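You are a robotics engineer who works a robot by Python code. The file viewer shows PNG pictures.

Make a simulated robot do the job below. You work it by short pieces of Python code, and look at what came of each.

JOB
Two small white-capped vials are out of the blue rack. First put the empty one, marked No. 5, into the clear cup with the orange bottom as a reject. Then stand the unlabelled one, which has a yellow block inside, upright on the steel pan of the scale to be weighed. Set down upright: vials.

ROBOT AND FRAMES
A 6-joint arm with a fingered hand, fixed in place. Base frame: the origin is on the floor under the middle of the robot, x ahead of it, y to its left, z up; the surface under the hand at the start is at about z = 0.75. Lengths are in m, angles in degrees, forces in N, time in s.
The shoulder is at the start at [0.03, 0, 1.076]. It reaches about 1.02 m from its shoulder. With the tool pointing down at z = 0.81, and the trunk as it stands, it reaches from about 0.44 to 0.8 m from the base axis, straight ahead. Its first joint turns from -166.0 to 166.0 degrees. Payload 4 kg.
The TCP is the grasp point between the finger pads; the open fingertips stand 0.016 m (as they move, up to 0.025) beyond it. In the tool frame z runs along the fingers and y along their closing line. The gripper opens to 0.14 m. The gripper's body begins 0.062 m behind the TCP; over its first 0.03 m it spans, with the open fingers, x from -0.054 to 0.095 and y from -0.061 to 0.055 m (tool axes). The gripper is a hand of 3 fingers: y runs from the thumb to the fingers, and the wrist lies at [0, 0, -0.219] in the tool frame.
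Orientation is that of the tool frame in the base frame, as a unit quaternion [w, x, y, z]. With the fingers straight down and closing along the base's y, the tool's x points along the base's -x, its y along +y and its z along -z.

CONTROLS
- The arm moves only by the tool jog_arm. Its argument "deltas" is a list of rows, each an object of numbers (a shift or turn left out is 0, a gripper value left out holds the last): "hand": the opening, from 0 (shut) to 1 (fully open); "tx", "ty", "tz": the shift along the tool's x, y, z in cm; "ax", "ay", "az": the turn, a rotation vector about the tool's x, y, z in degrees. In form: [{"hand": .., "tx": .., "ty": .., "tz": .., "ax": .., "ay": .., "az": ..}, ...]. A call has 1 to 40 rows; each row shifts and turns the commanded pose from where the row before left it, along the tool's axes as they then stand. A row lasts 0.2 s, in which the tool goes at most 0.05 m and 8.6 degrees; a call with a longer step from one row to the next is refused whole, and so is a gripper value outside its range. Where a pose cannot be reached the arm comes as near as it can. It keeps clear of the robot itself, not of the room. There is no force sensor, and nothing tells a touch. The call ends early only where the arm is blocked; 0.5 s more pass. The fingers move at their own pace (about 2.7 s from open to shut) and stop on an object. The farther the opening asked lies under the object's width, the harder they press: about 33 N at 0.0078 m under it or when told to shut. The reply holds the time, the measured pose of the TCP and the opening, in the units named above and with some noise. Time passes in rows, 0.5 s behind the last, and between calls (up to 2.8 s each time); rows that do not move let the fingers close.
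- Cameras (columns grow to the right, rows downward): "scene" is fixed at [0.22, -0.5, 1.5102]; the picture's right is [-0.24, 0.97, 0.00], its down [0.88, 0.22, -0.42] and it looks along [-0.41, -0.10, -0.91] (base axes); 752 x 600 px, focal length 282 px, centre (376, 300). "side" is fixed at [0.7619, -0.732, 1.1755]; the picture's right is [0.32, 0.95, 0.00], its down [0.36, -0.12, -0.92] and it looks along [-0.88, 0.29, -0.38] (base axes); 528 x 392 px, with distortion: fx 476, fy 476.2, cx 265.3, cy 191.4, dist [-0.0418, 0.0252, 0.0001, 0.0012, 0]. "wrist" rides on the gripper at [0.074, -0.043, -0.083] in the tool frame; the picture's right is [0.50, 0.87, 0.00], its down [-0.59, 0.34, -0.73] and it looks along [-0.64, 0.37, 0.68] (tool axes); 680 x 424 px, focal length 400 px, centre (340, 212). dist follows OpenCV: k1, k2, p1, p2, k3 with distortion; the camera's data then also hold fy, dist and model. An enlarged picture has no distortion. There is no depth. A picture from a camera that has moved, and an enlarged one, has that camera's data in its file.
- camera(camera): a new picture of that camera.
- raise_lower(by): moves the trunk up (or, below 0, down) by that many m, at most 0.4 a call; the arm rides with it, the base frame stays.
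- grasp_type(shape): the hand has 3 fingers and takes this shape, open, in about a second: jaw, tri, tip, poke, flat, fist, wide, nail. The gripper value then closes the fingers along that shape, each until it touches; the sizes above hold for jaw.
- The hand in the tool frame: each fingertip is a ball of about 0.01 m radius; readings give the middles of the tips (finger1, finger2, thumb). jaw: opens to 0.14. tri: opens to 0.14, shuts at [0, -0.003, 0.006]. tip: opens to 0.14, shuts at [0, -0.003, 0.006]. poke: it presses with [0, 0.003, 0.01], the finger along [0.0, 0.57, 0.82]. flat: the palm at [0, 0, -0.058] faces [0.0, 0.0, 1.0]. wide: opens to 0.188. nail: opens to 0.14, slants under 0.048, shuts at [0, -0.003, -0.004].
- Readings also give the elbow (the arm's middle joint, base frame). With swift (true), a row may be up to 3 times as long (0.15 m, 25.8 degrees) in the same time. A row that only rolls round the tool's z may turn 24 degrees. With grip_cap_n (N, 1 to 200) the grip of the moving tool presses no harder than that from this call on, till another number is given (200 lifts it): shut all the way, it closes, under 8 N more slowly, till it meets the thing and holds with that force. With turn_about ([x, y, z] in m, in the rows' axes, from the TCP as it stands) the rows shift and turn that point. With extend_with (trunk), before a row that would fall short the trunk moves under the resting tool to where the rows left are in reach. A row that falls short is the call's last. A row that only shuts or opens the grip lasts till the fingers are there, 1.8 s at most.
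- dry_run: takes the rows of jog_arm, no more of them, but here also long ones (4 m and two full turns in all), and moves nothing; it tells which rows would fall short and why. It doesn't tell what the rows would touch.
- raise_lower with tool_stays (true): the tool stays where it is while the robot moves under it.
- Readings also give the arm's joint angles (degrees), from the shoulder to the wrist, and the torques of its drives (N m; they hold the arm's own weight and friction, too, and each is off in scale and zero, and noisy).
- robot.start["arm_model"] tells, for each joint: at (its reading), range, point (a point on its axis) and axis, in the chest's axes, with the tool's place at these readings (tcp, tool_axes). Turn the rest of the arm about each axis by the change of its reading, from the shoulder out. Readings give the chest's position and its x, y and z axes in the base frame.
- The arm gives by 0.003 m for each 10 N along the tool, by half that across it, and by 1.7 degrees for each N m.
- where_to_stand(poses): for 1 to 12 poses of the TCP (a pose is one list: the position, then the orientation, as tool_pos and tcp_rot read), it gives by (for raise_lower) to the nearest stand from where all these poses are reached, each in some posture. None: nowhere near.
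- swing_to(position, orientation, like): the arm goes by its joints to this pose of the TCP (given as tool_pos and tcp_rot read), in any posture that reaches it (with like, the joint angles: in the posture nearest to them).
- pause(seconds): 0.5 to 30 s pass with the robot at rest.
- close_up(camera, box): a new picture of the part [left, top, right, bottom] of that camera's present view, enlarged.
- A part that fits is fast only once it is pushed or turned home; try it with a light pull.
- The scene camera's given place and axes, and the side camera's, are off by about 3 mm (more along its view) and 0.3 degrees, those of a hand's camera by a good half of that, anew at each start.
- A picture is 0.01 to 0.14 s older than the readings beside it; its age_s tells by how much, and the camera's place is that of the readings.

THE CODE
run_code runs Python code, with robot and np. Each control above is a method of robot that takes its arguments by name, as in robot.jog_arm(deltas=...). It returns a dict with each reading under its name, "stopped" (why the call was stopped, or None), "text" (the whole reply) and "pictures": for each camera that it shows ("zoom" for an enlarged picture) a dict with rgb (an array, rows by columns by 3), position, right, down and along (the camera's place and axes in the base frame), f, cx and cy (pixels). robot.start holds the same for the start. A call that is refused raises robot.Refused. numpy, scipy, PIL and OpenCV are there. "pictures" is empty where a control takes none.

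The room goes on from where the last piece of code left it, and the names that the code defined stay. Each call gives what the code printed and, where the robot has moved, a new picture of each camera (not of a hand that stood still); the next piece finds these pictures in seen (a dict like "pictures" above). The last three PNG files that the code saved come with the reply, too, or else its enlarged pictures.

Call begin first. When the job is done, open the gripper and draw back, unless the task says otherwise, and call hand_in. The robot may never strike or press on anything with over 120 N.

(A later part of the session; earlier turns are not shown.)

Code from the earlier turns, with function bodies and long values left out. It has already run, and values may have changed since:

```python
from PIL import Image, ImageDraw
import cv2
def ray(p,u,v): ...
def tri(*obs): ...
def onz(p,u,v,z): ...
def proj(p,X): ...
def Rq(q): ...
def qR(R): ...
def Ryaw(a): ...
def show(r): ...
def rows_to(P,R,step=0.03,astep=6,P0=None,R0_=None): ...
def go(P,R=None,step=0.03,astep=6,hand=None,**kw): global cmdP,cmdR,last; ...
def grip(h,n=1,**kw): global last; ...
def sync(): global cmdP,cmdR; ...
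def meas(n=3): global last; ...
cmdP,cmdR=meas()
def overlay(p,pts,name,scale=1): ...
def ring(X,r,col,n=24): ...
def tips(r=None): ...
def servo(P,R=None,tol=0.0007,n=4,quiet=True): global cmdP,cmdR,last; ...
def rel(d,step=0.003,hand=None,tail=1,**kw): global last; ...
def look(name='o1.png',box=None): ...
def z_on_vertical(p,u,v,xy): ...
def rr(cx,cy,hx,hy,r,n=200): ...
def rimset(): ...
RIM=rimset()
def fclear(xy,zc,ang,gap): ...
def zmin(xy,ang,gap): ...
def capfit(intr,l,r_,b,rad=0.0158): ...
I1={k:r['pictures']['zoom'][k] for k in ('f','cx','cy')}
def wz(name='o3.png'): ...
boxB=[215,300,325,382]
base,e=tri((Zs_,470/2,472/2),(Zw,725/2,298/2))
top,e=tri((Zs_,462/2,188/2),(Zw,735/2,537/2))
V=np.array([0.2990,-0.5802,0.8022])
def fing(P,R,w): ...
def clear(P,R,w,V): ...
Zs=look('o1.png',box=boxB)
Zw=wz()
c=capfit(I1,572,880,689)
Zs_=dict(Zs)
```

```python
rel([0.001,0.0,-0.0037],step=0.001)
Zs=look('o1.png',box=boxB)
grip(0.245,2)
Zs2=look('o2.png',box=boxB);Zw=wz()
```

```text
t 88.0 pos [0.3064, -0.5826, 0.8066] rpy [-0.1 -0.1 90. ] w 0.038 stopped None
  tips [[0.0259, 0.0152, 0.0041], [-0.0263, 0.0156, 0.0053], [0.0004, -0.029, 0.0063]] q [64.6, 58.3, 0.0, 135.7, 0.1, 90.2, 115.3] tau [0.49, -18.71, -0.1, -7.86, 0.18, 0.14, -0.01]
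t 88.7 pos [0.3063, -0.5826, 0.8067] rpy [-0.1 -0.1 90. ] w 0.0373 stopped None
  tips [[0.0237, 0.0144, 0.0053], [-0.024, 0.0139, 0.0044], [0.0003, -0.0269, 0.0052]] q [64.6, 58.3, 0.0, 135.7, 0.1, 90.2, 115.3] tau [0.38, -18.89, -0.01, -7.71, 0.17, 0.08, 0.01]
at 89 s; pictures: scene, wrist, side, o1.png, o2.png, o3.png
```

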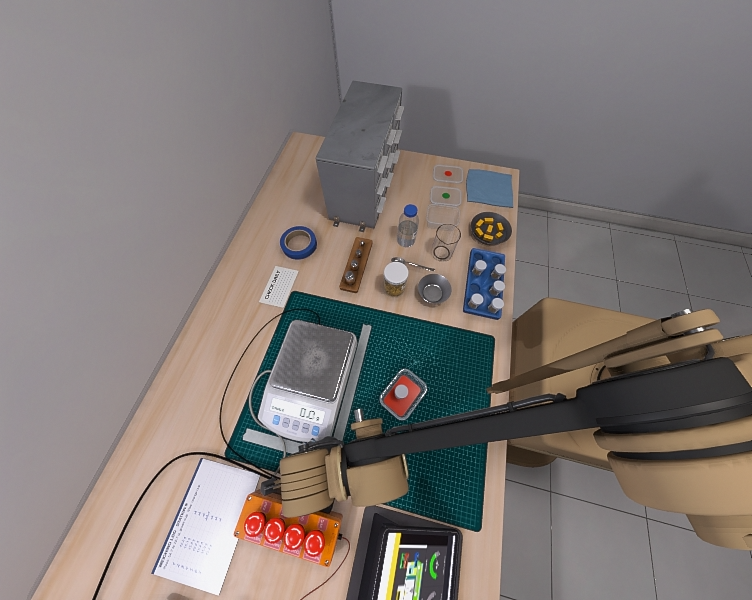

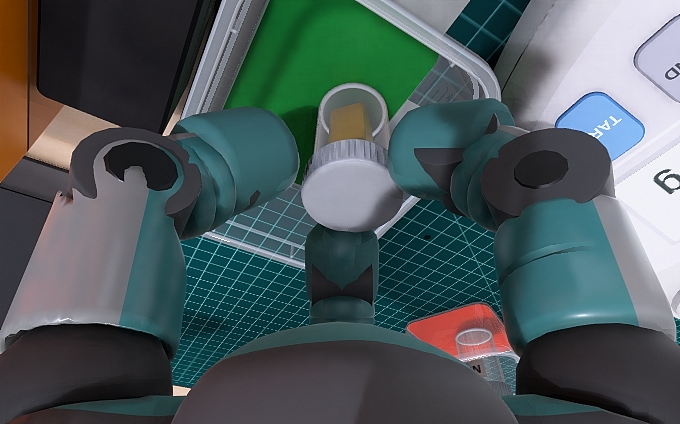

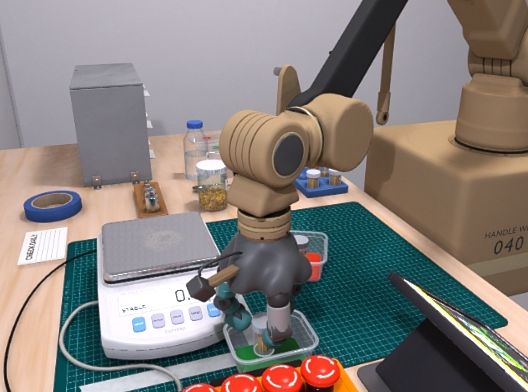

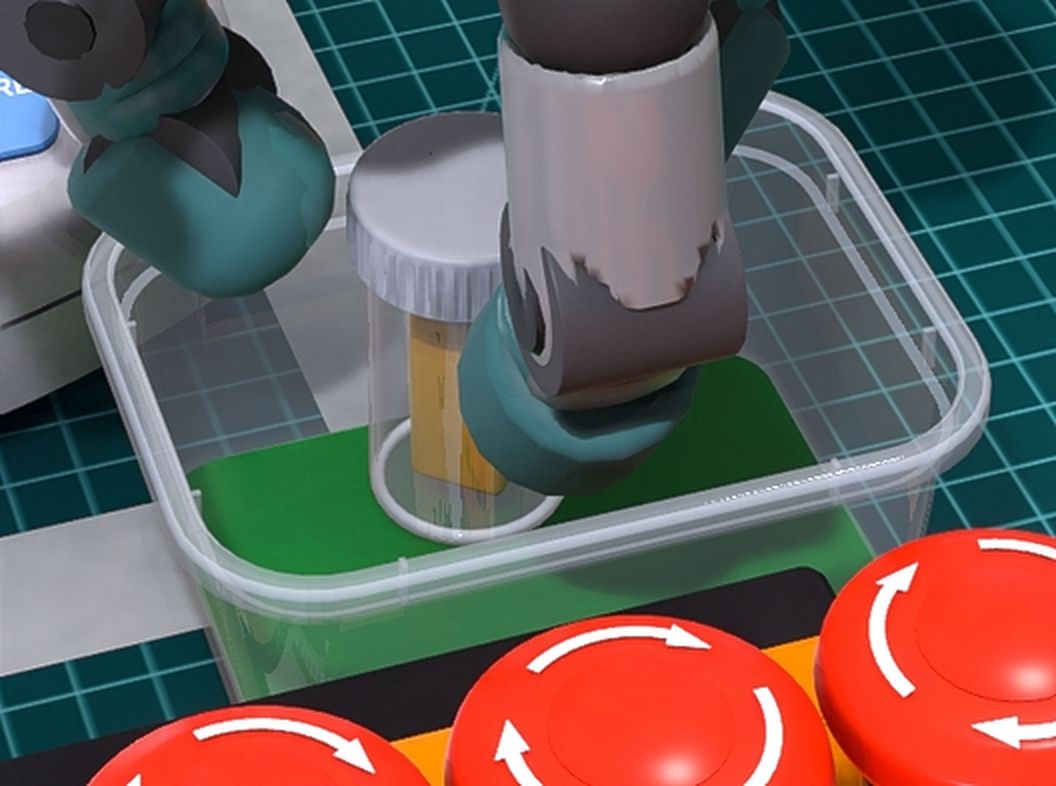

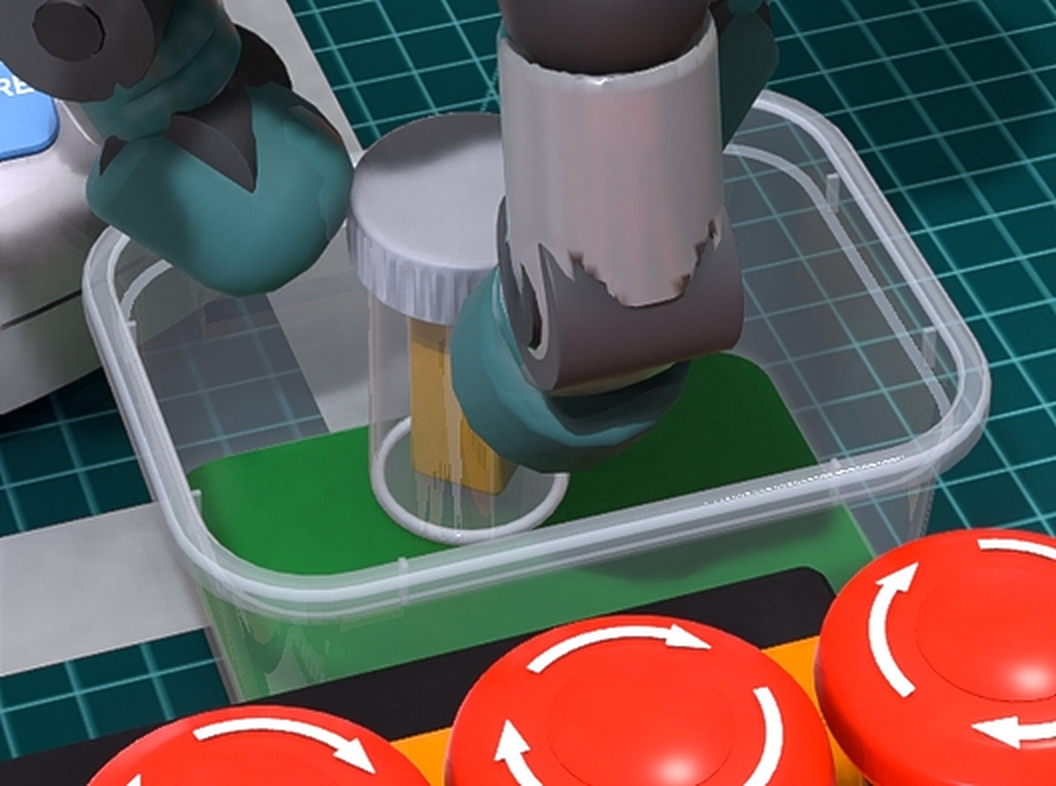

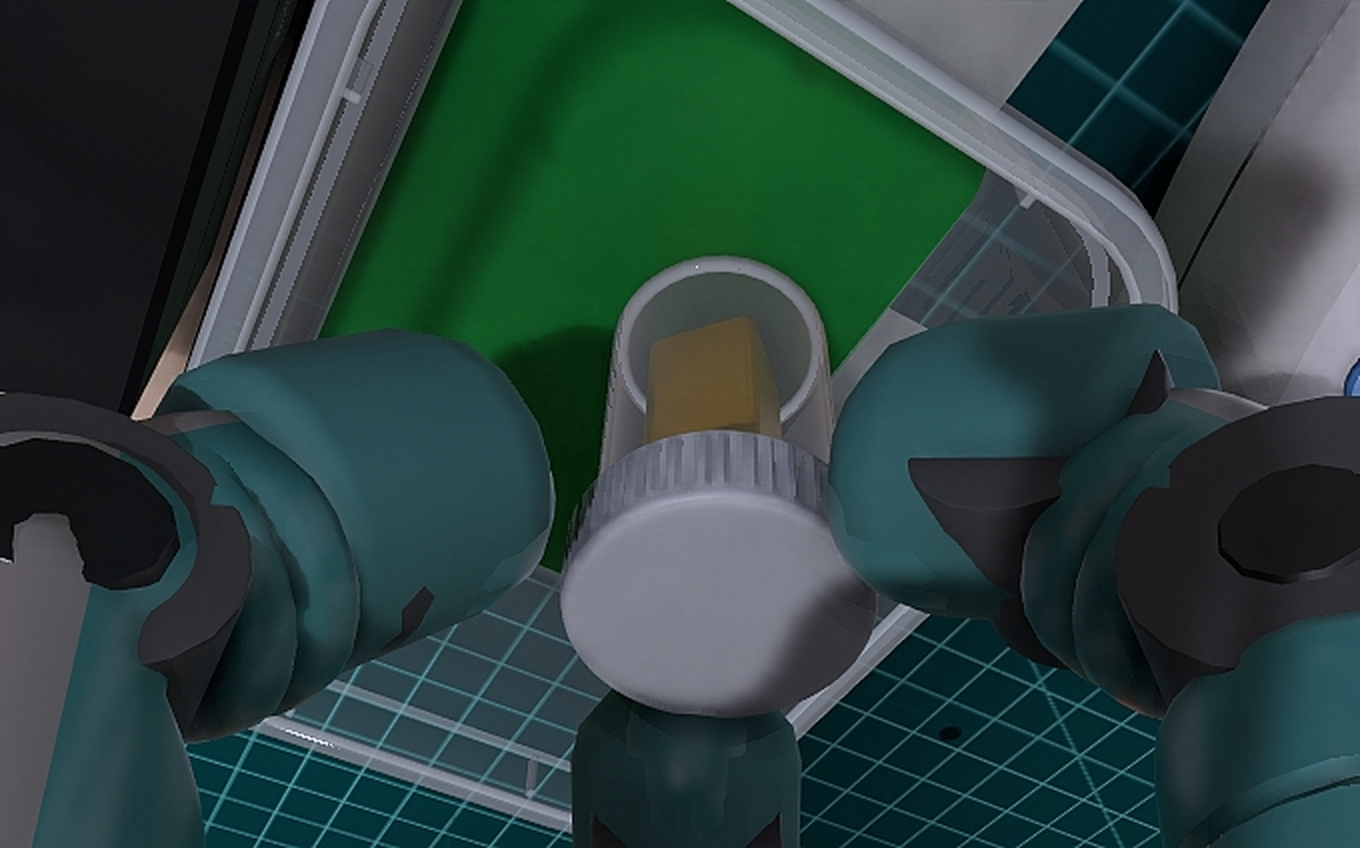

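```python
rel([0,0,-0.0013],step=0.001)
Zs=look('o1.png',box=boxB)
grip(0.0,1,grip_cap_n=5)
Zs2=look('o2.png',box=boxB);Zw=wz()
```

```text
t 89.6 pos [0.3069, -0.5813, 0.8053] rpy [-0.1 -0.1 90. ] w 0.0345 stopped None
  tips [[0.0238, 0.014, 0.0066], [-0.0236, 0.0147, 0.0061], [0.0001, -0.0281, 0.0063]] q [64.6, 58.4, 0.0, 135.8, 0.1, 90.2, 115.3] tau [0.4, -18.94, 0.16, -7.77, 0.18, 0.08, -0.01]
t 90.7 pos [0.3069, -0.5813, 0.8053] rpy [-0.1 -0.1 90. ] w 0.0254 stopped None
  tips [[0.0224, 0.0128, 0.0057], [-0.0216, 0.0118, 0.005], [-0.0008, -0.0201, 0.0042]] q [64.6, 58.4, 0.0, 135.8, 0.1, 90.2, 115.3] tau [0.35, -18.71, -0.12, -7.82, 0.17, 0.08, 0.05]
at 91 s; pictures: scene, wrist, side, o1.png, o2.png, o3.png
```

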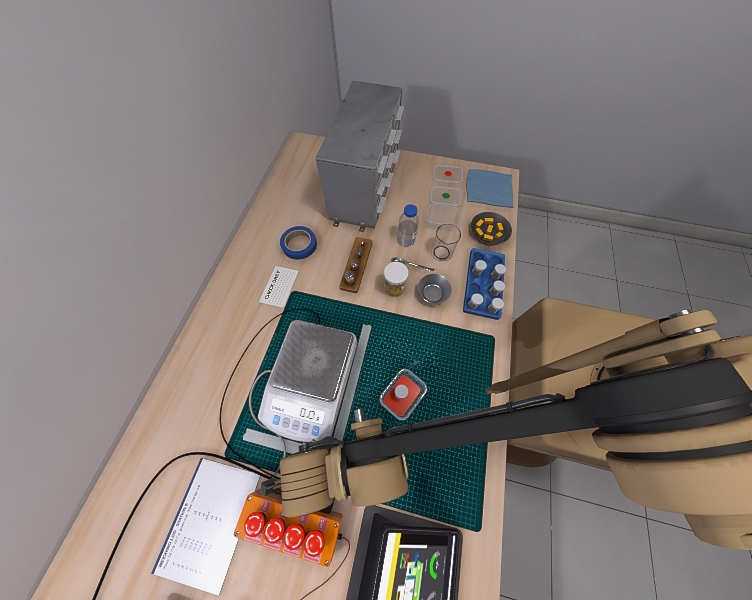

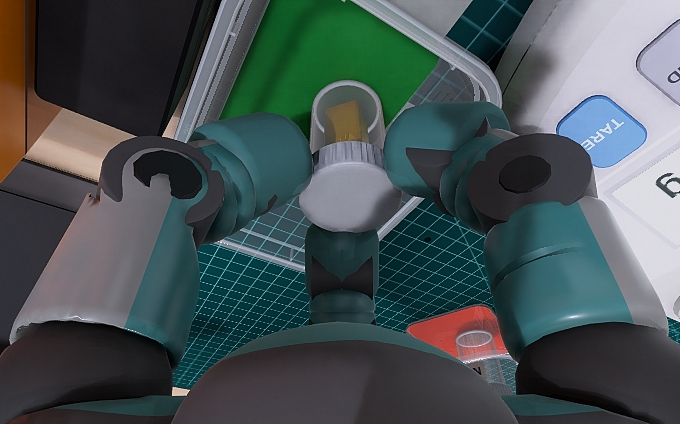

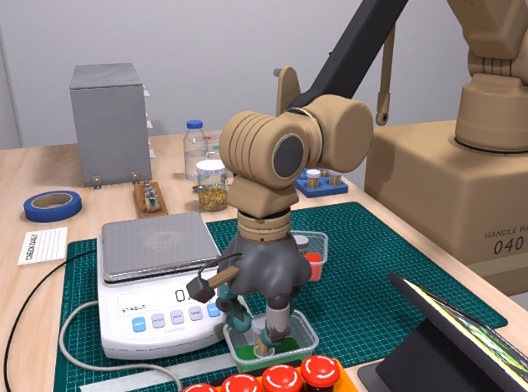

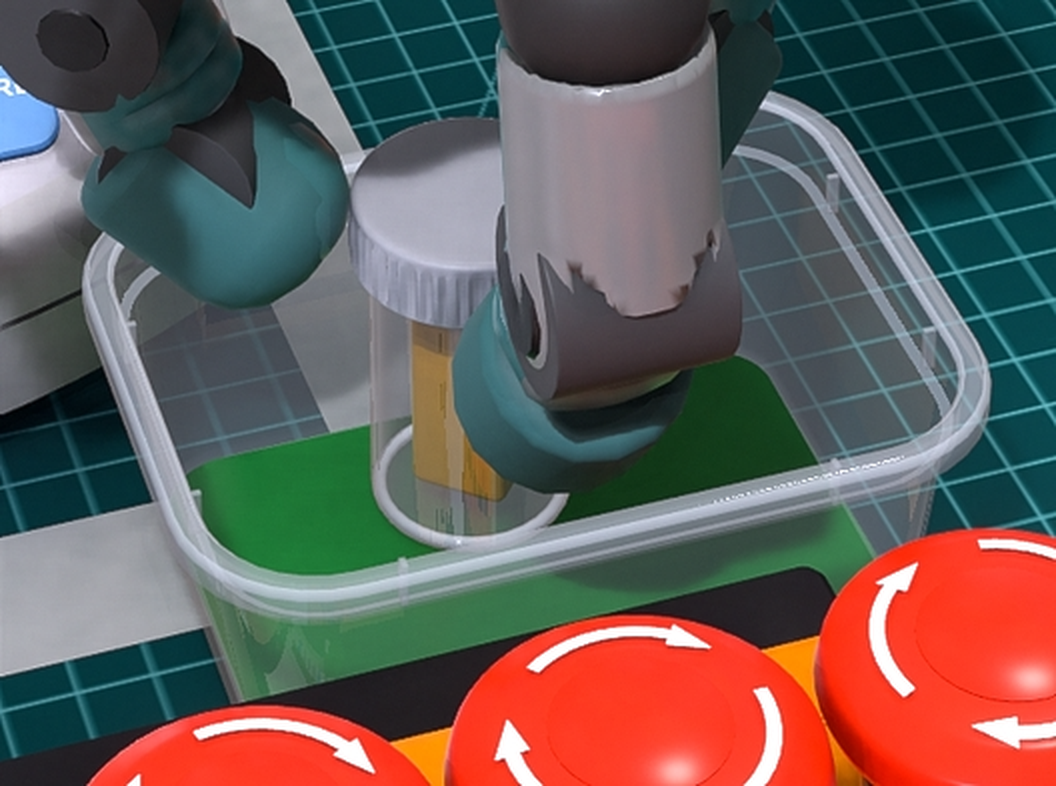

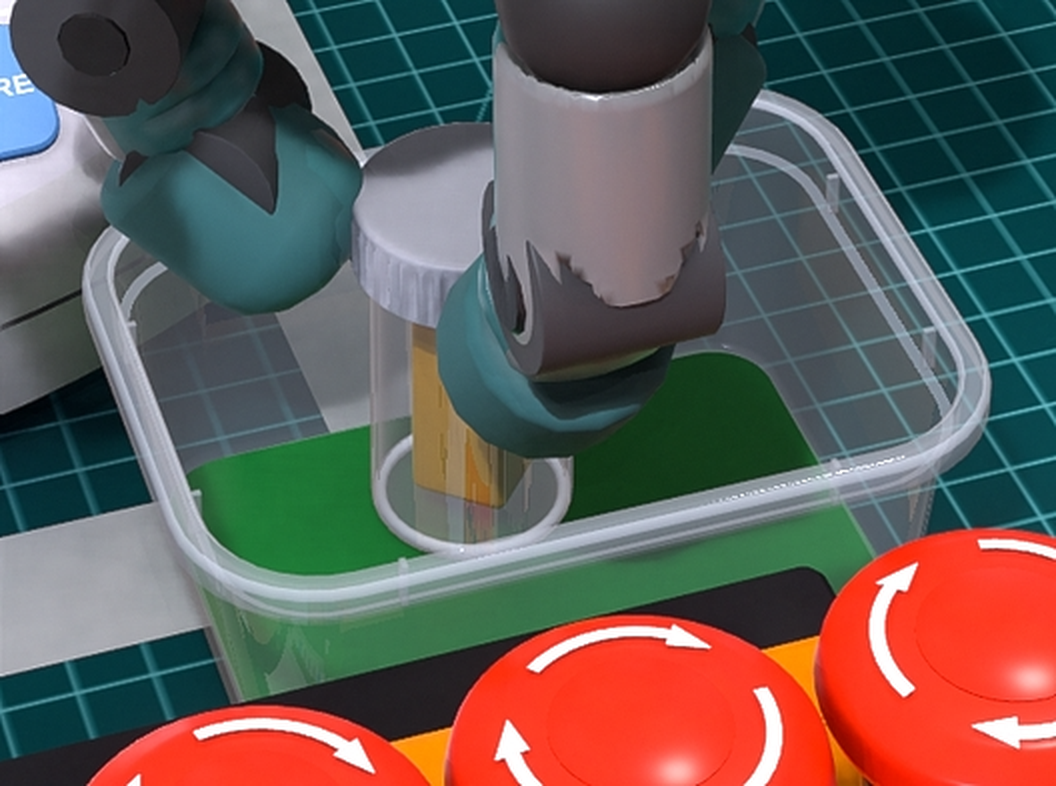

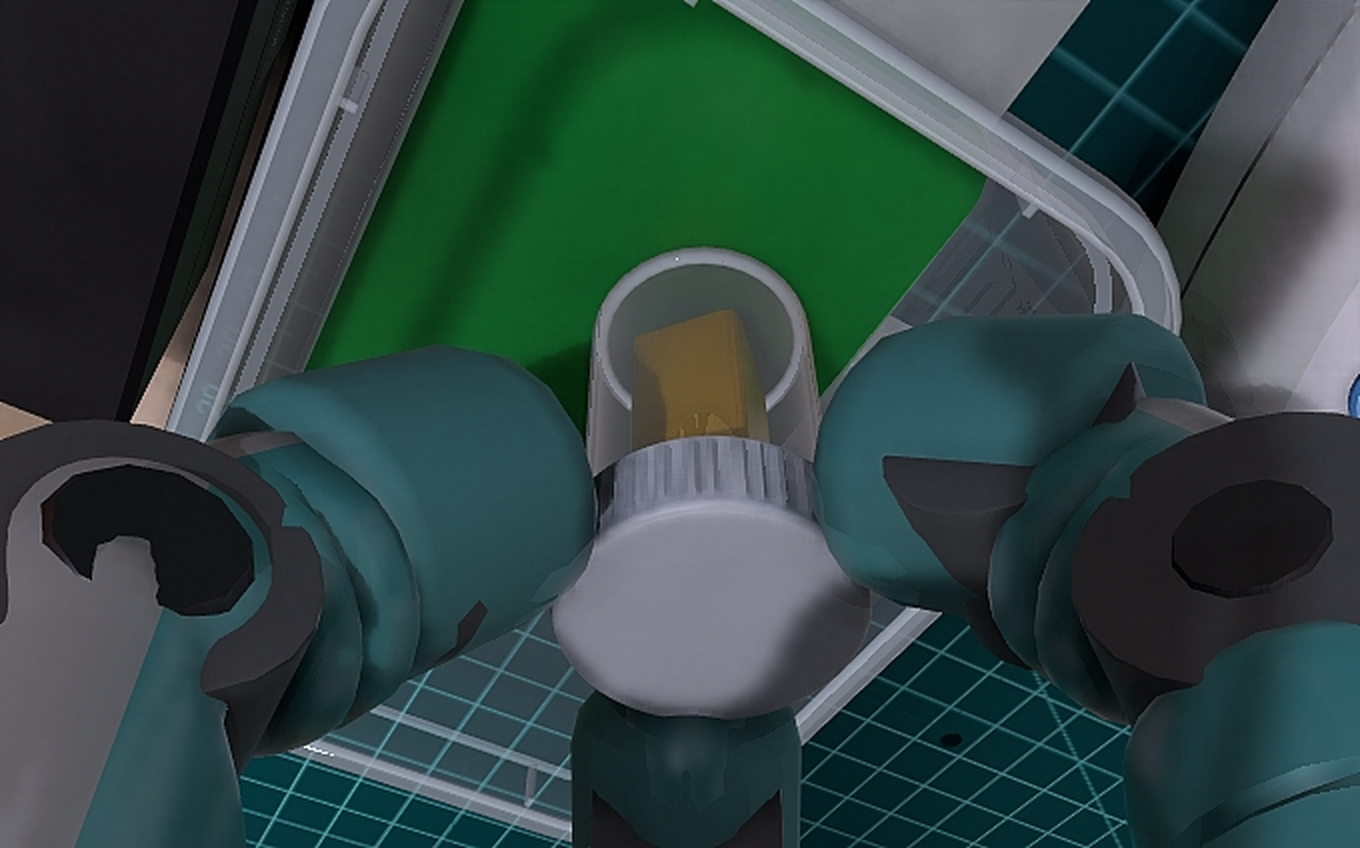

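```python
rel([0,0,0.0045],step=0.0015)
Zw=wz('o1.png')
last=robot.pause(seconds=5);show(last)
Zs2=look('o2.png',box=boxB);Zw=wz()
```

```text
t 91.5 pos [0.307, -0.5804, 0.8116] rpy [-0.1 -0.1 90. ] w 0.0258 stopped None
  tips [[0.0224, 0.0128, 0.0057], [-0.0216, 0.0118, 0.005], [-0.0008, -0.0201, 0.0042]] q [64.5, 57.9, 0.0, 135.3, 0.1, 90.2, 115.4] tau [0.32, -18.89, -0.13, -7.64, 0.2, 0.07, -0.02]
t 96.5 pos [0.3068, -0.5804, 0.8115] rpy [-0.1 -0.1 90. ] w 0.0257 stopped None
  tips [[0.0224, 0.0128, 0.0057], [-0.0208, 0.0127, 0.0063], [0.0004, -0.0217, 0.0043]] q [64.5, 57.9, 0.0, 135.3, 0.1, 90.2, 115.4] tau [0.27, -18.94, -0.15, -7.83, 0.19, 0.12, 0.03]
at 97 s; pictures: scene, wrist, side, o1.png, o2.png, o3.png
```

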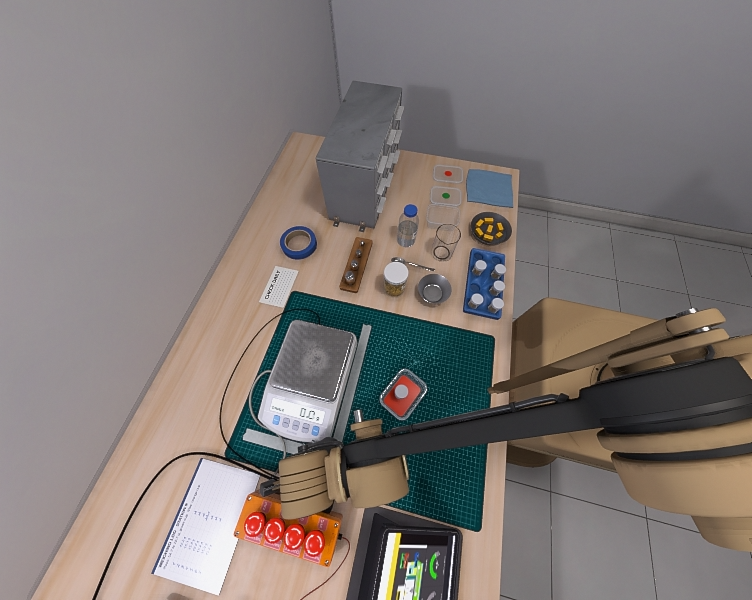

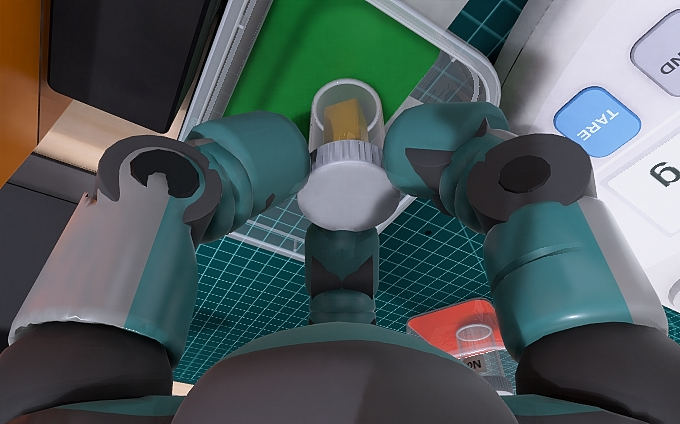

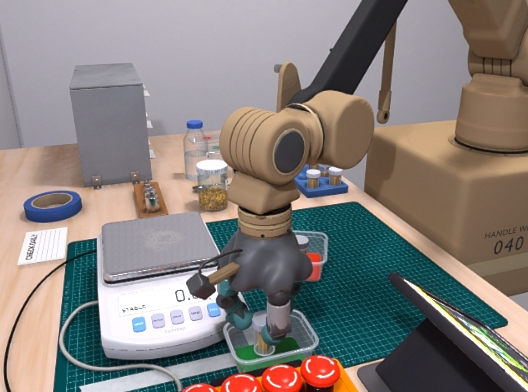

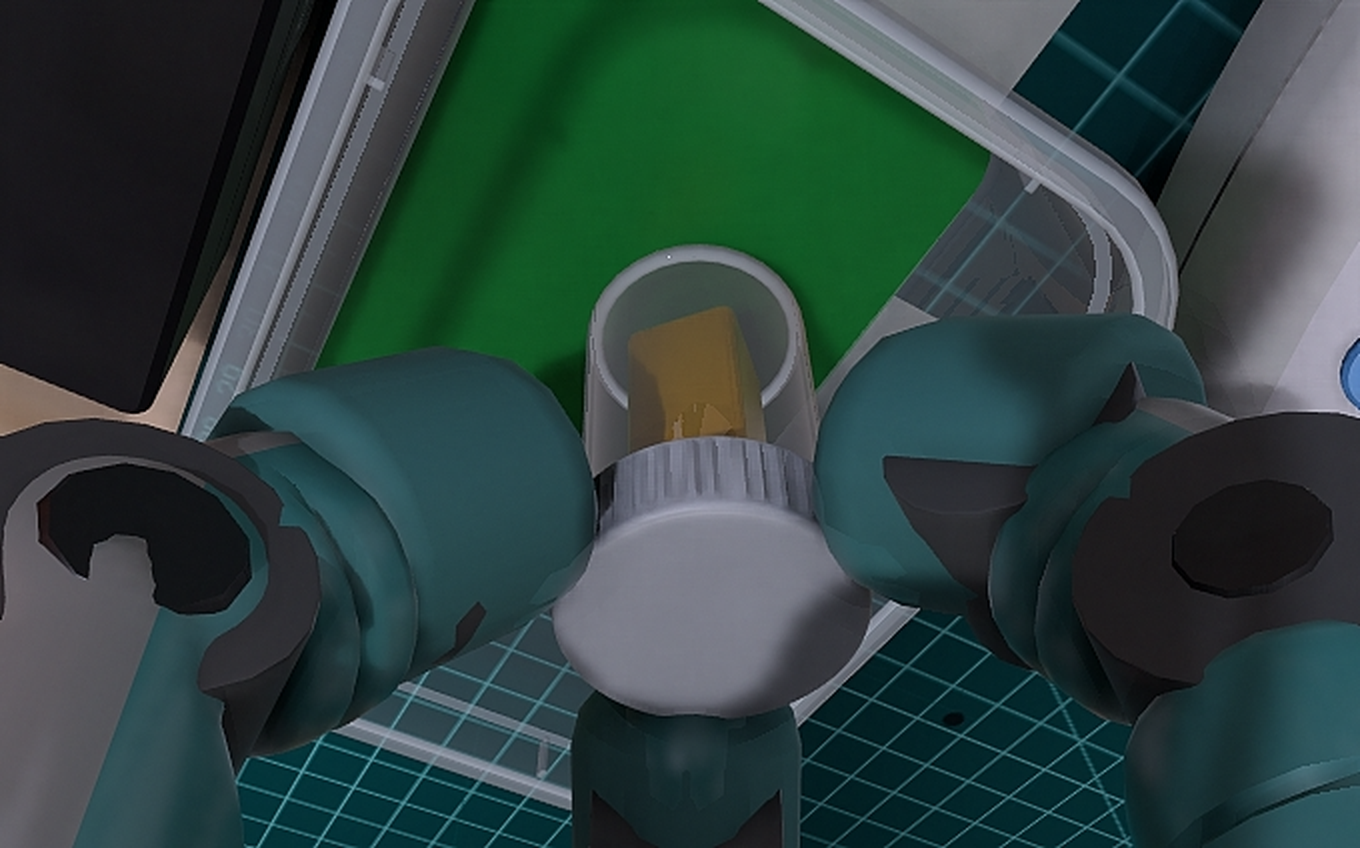

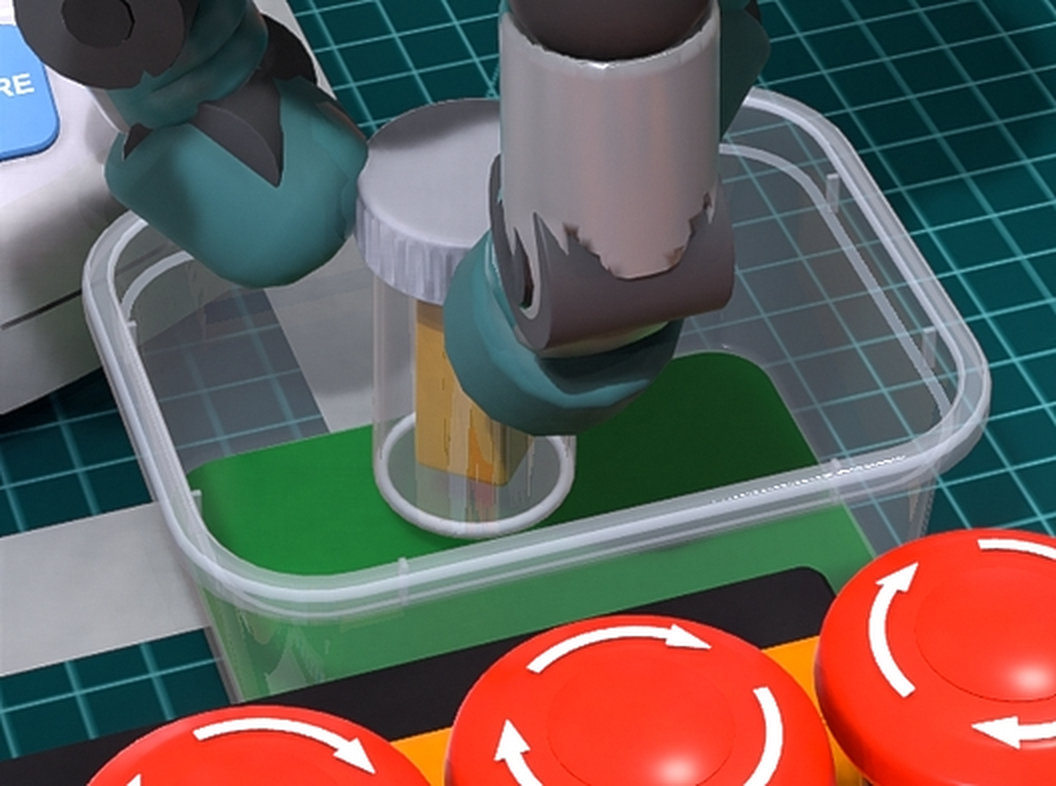

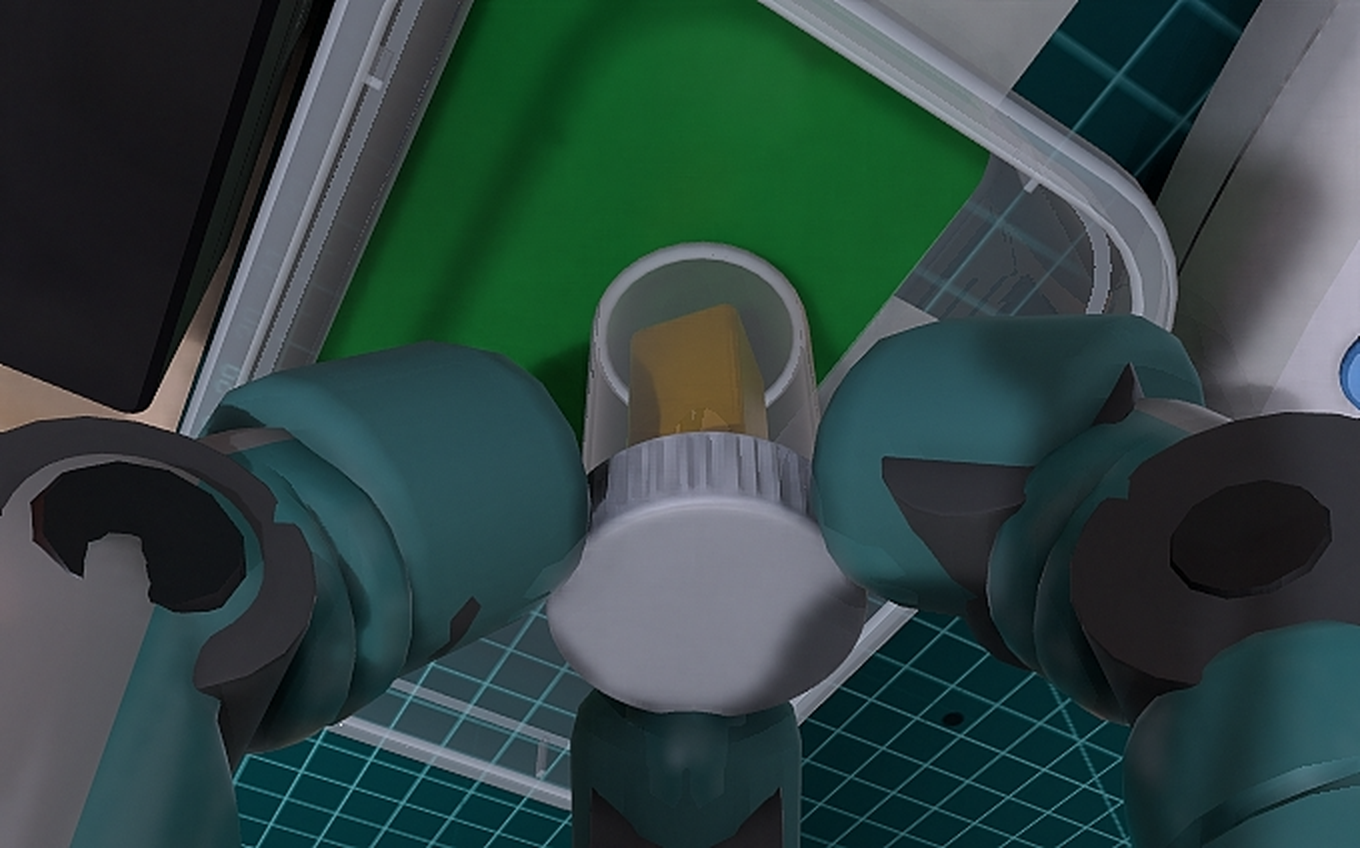

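```python
sync()
P1=np.array([cmdP[0]+0.002,cmdP[1],0.83]);P2=np.array([cmdP[0]+0.002,cmdP[1],0.91]);P3=np.array([0.106,-0.684,0.91]);P4=np.array([0.106,-0.684,0.891])
rows=rows_to(P1,cmdR,0.007)+rows_to(P2,cmdR,0.016,P0=P1)+rows_to(P3,cmdR,0.022,P0=P2)+[{}]+rows_to(P4,cmdR,0.005,P0=P3)
print(len(rows))
last=robot.jog_arm(deltas=rows);show(last);sync()
boxA=[100,180,210,262]
Zs=look('o1.png',box=boxA);Zw=wz()
```

```text
25
t 102.0 pos [0.1062, -0.6863, 0.8899] rpy [-0.1 -0.1 90. ] w 0.025 stopped None
  tips [[0.0215, 0.012, 0.0059], [-0.0208, 0.0127, 0.0063], [-0.0001, -0.0229, 0.0059]] q [83.6, 55.9, 0.0, 120.2, 0.0, 90.2, 96.3] tau [0.26, -20.16, 0.09, -8.99, 0.17, 0.11, 0.0]
at 102 s; pictures: scene, wrist, side, o1.png, o3.png
```

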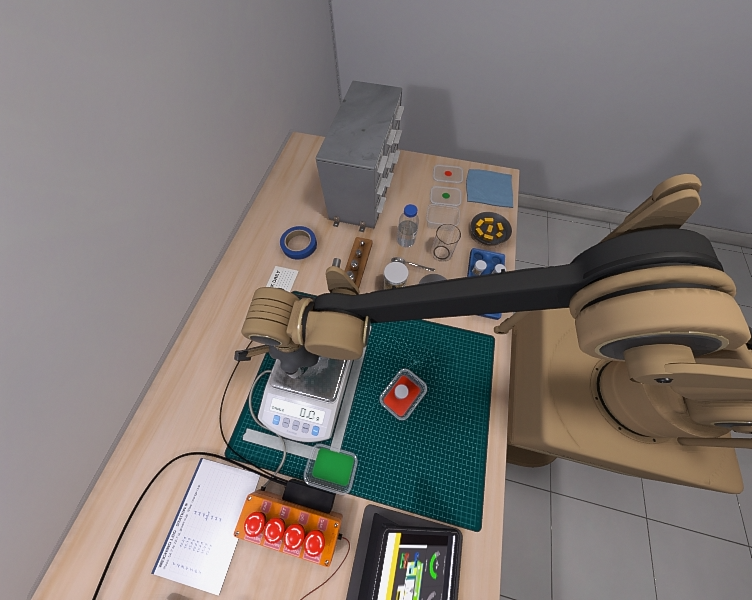

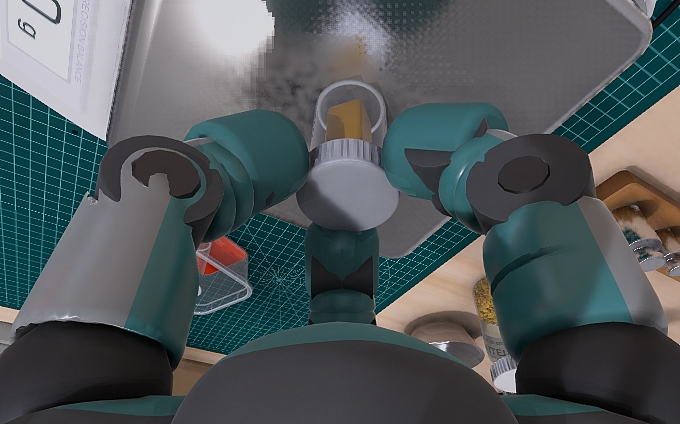

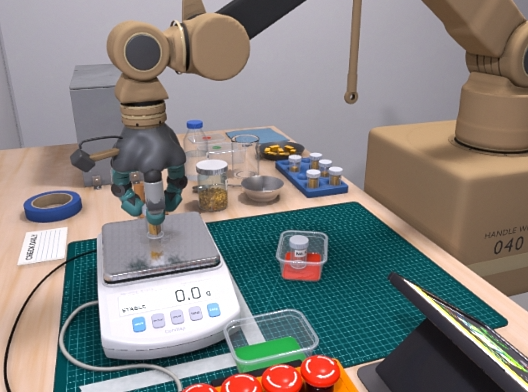

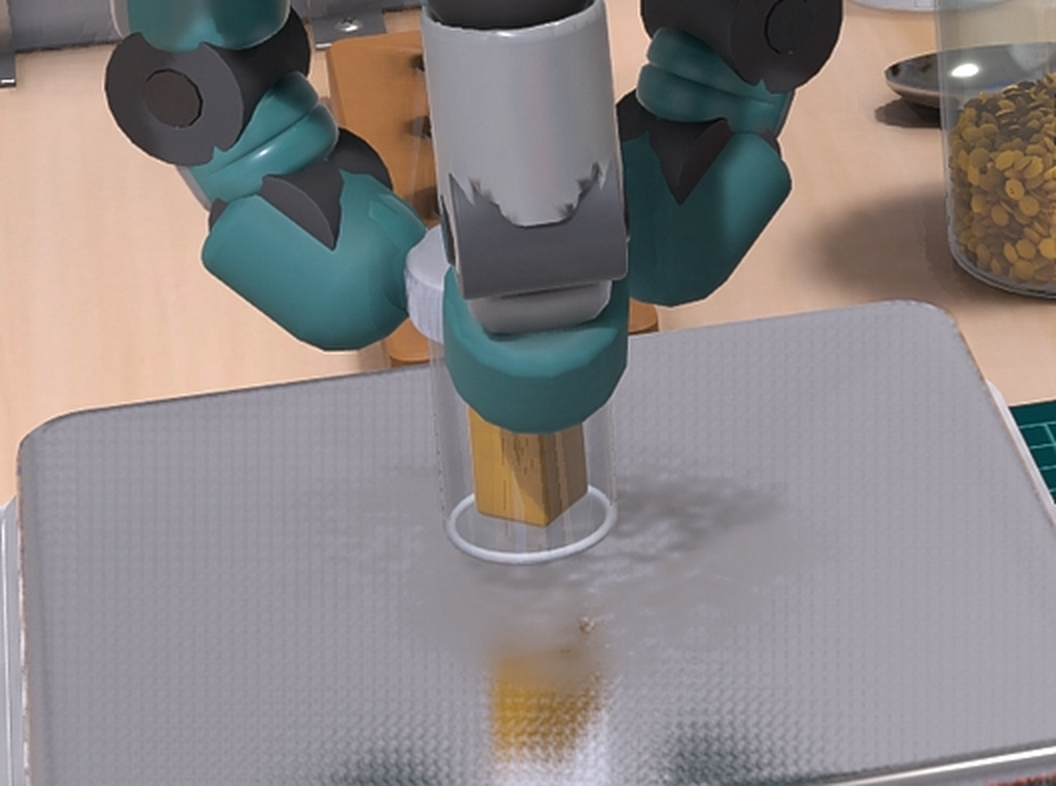

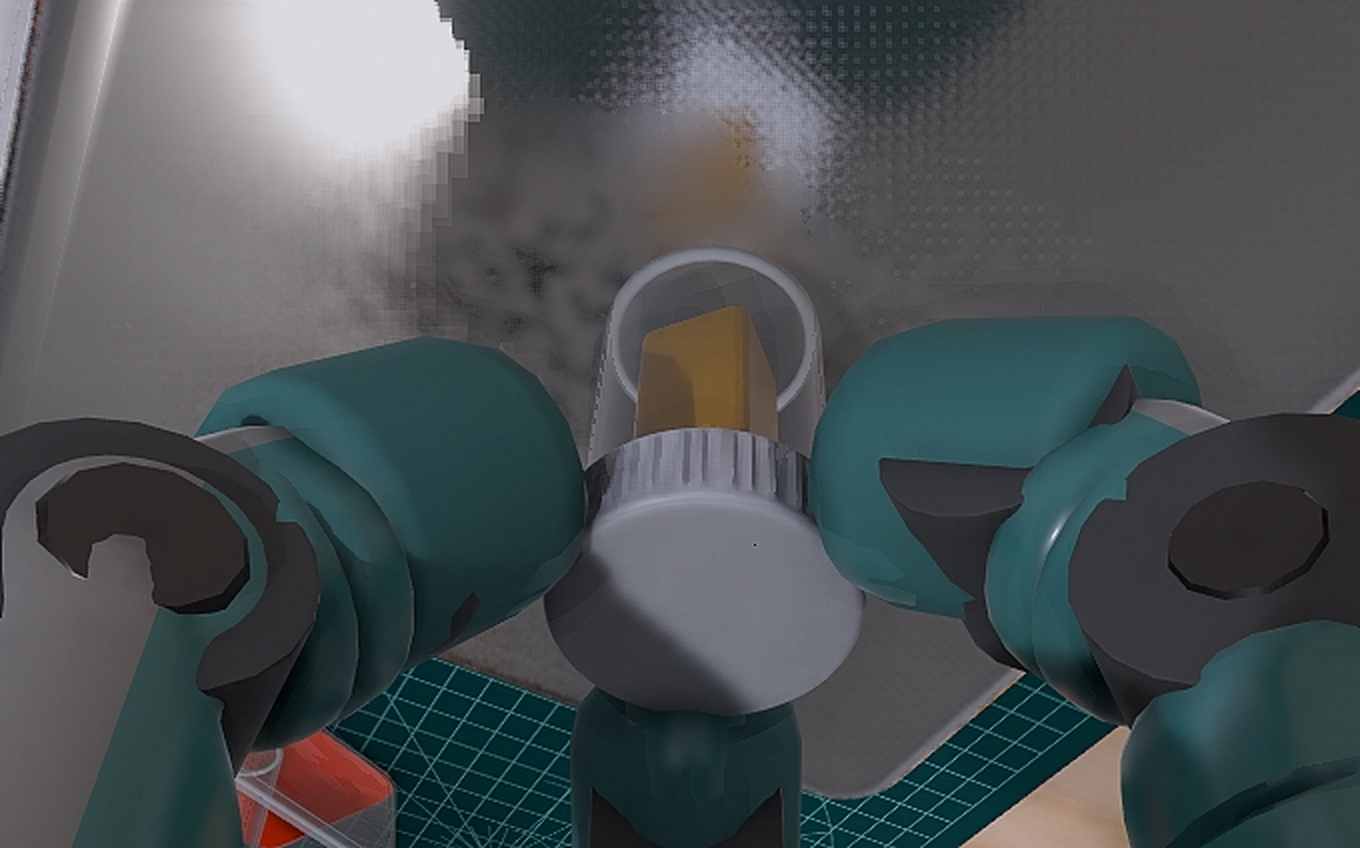

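```python
print(z_on_vertical(Zs,531/2,522/2,[0.103,-0.686]))
def disp():
    r=robot.close_up(camera='side',box=[115,275,225,325]);return r['pictures']['zoom']['rgb']
def dmask(im):
    g=cv2.cvtColor(im,cv2.COLOR_RGB2GRAY);h,w=g.shape
    return g[int(h*.2):int(h*.8),int(w*.1):int(w*.9)]<110
D0=disp();m0=dmask(D0);ds=[D0]
rel([0,0,-0.003],step=0.001)
for i in range(7):
    D=disp();ds.append(D);n=int((dmask(D)^m0).sum());print('diff',n)
    if n>300: break
    rel([0,0,-0.0008],step=0.001,tail=2)
Image.fromarray(np.vstack(ds[-3:])).save('o2.png')
Zs=look('o1.png',box=boxA)
```

```text
[ 0.1029 -0.6882  0.8389]
t 103.5 pos [0.1069, -0.6865, 0.889] rpy [-0.1 -0.1 90. ] w 0.025 stopped None
  tips [[0.0215, 0.012, 0.0059], [-0.0208, 0.0127, 0.0063], [-0.0001, -0.0229, 0.0059]] q [83.6, 56.2, 0.0, 120.6, 0.0, 90.2, 96.3] tau [0.18, -19.92, 0.07, -8.91, 0.19, 0.08, 0.03]
diff 29
t 104.6 pos [0.107, -0.6868, 0.8885] rpy [-0.1 -0.1 90. ] w 0.0251 stopped None
  tips [[0.0212, 0.0124, 0.0055], [-0.0208, 0.0127, 0.0063], [-0.0003, -0.0216, 0.0049]] q [83.6, 56.2, 0.0, 120.6, 0.0, 90.2, 96.3] tau [0.33, -19.91, 0.21, -8.74, 0.18, 0.11, 0.03]
diff 29
t 105.7 pos [0.1073, -0.6856, 0.8853] rpy [-0.1 -0.1 90. ] w 0.0248 stopped None
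  tips [[0.0222, 0.013, 0.0057], [-0.0208, 0.0127, 0.0063], [-0.0003, -0.0216, 0.0049]] q [83.6, 56.2, 0.0, 120.9, 0.0, 90.2, 96.3] tau [0.38, -20.03, 0.01, -8.97, 0.19, 0.08, 0.0]
diff 26
t 106.8 pos [0.1073, -0.6859, 0.8848] rpy [-0.1 -0.1 90. ] w 0.0248 stopped None
  tips [[0.0219, 0.0114, 0.0068], [-0.0208, 0.0127, 0.0063], [-0.0003, -0.0216, 0.0049]] q [83.6, 56.3, 0.0, 120.9, 0.0, 90.2, 96.3] tau [0.08, -19.93, -0.02, -8.99, 0.19, 0.13, 0.04]
diff 28
t 107.9 pos [0.1057, -0.6875, 0.8842] rpy [-0.1 -0.1 90. ] w 0.0248 stopped None
  tips [[0.0219, 0.0114, 0.0068], [-0.0208, 0.0127, 0.0063], [-0.0003, -0.0216, 0.0049]] q [83.6, 56.5, 0.0, 121.0, 0.0, 90.2, 96.3] tau [0.31, -19.7, -0.05, -8.79, 0.21, 0.11, 0.0]
diff 3830
at 108 s; pictures: scene, wrist, side, o2.png, o1.png
```

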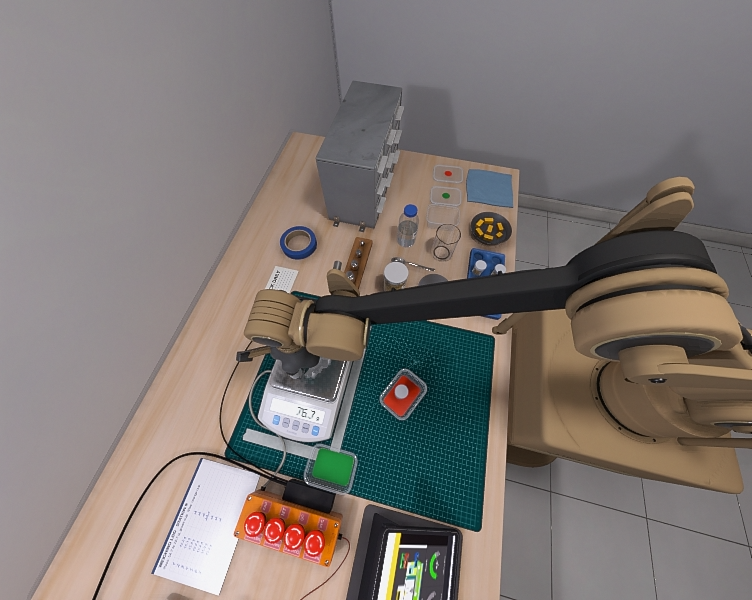

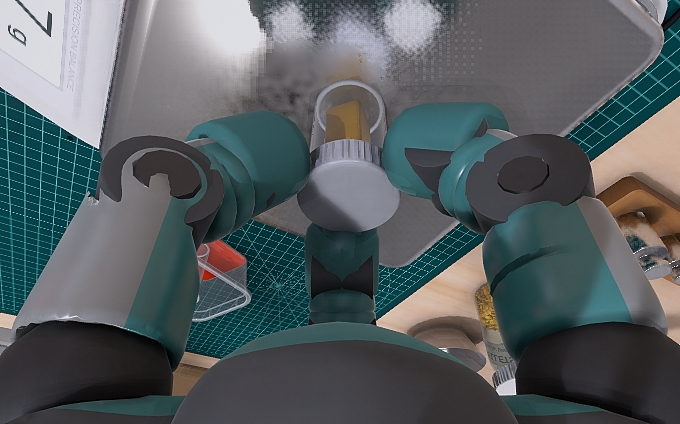

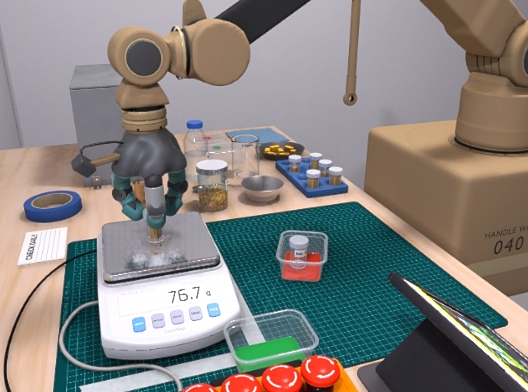

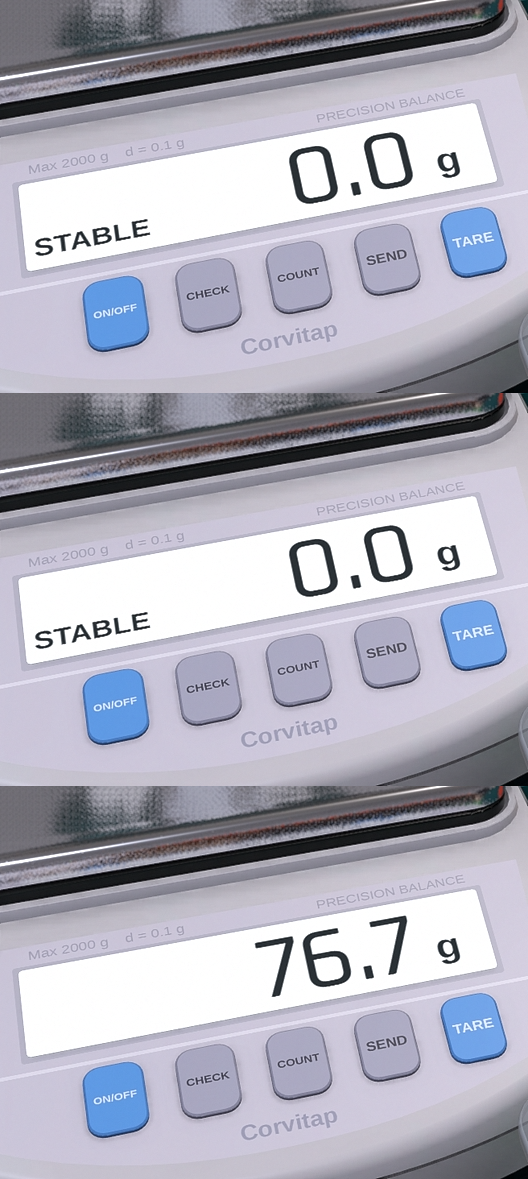

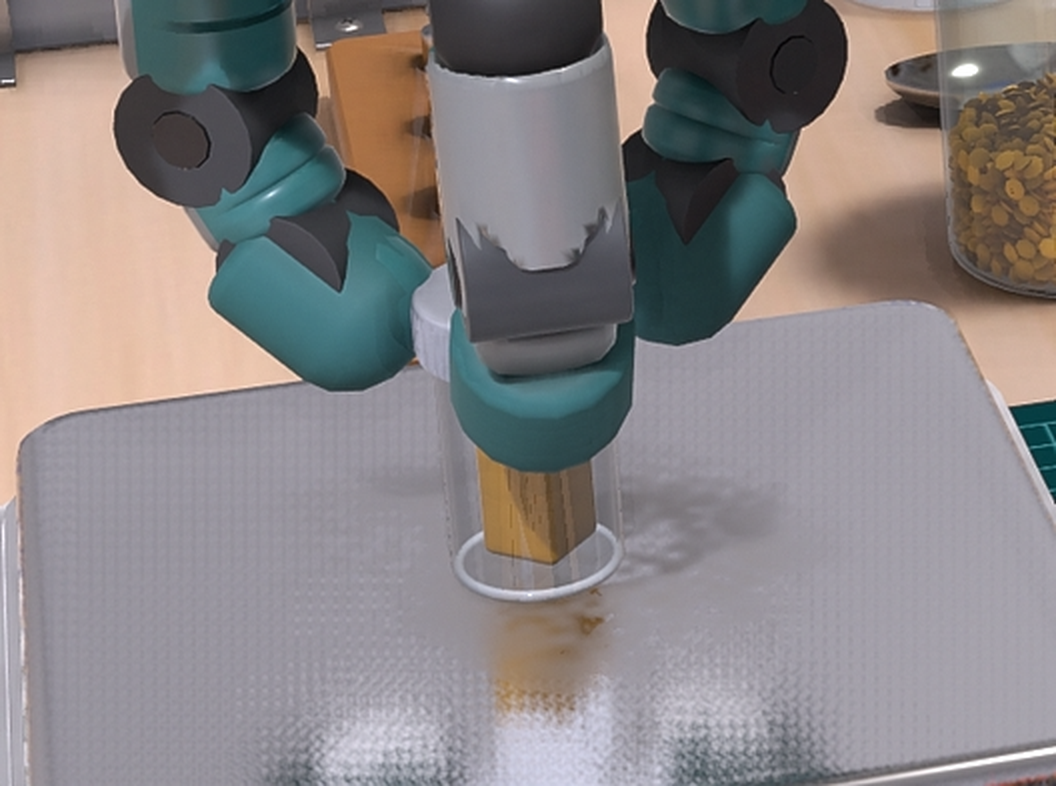

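```python
rows=[]
for h in [0.22,0.25,0.29,0.35,0.45]: rows+=[{'hand':h},{}]
last=robot.jog_arm(deltas=rows);show(last)
last=robot.pause(seconds=1.5)
Zs=look('o1.png',box=[95,180,235,330]);Zw=wz()
```

```text
t 111.9 pos [0.1057, -0.6875, 0.8839] rpy [-0.1 -0.1 90. ] w 0.0614 stopped None
  tips [[0.0358, 0.0216, 0.0054], [-0.0365, 0.021, 0.005], [-0.0005, -0.0425, 0.0055]] q [83.6, 56.5, 0.0, 121.0, 0.0, 90.2, 96.3] tau [0.41, -20.02, 0.06, -8.77, 0.2, 0.09, 0.01]
at 113 s; pictures: scene, wrist, side, o1.png, o3.png
```

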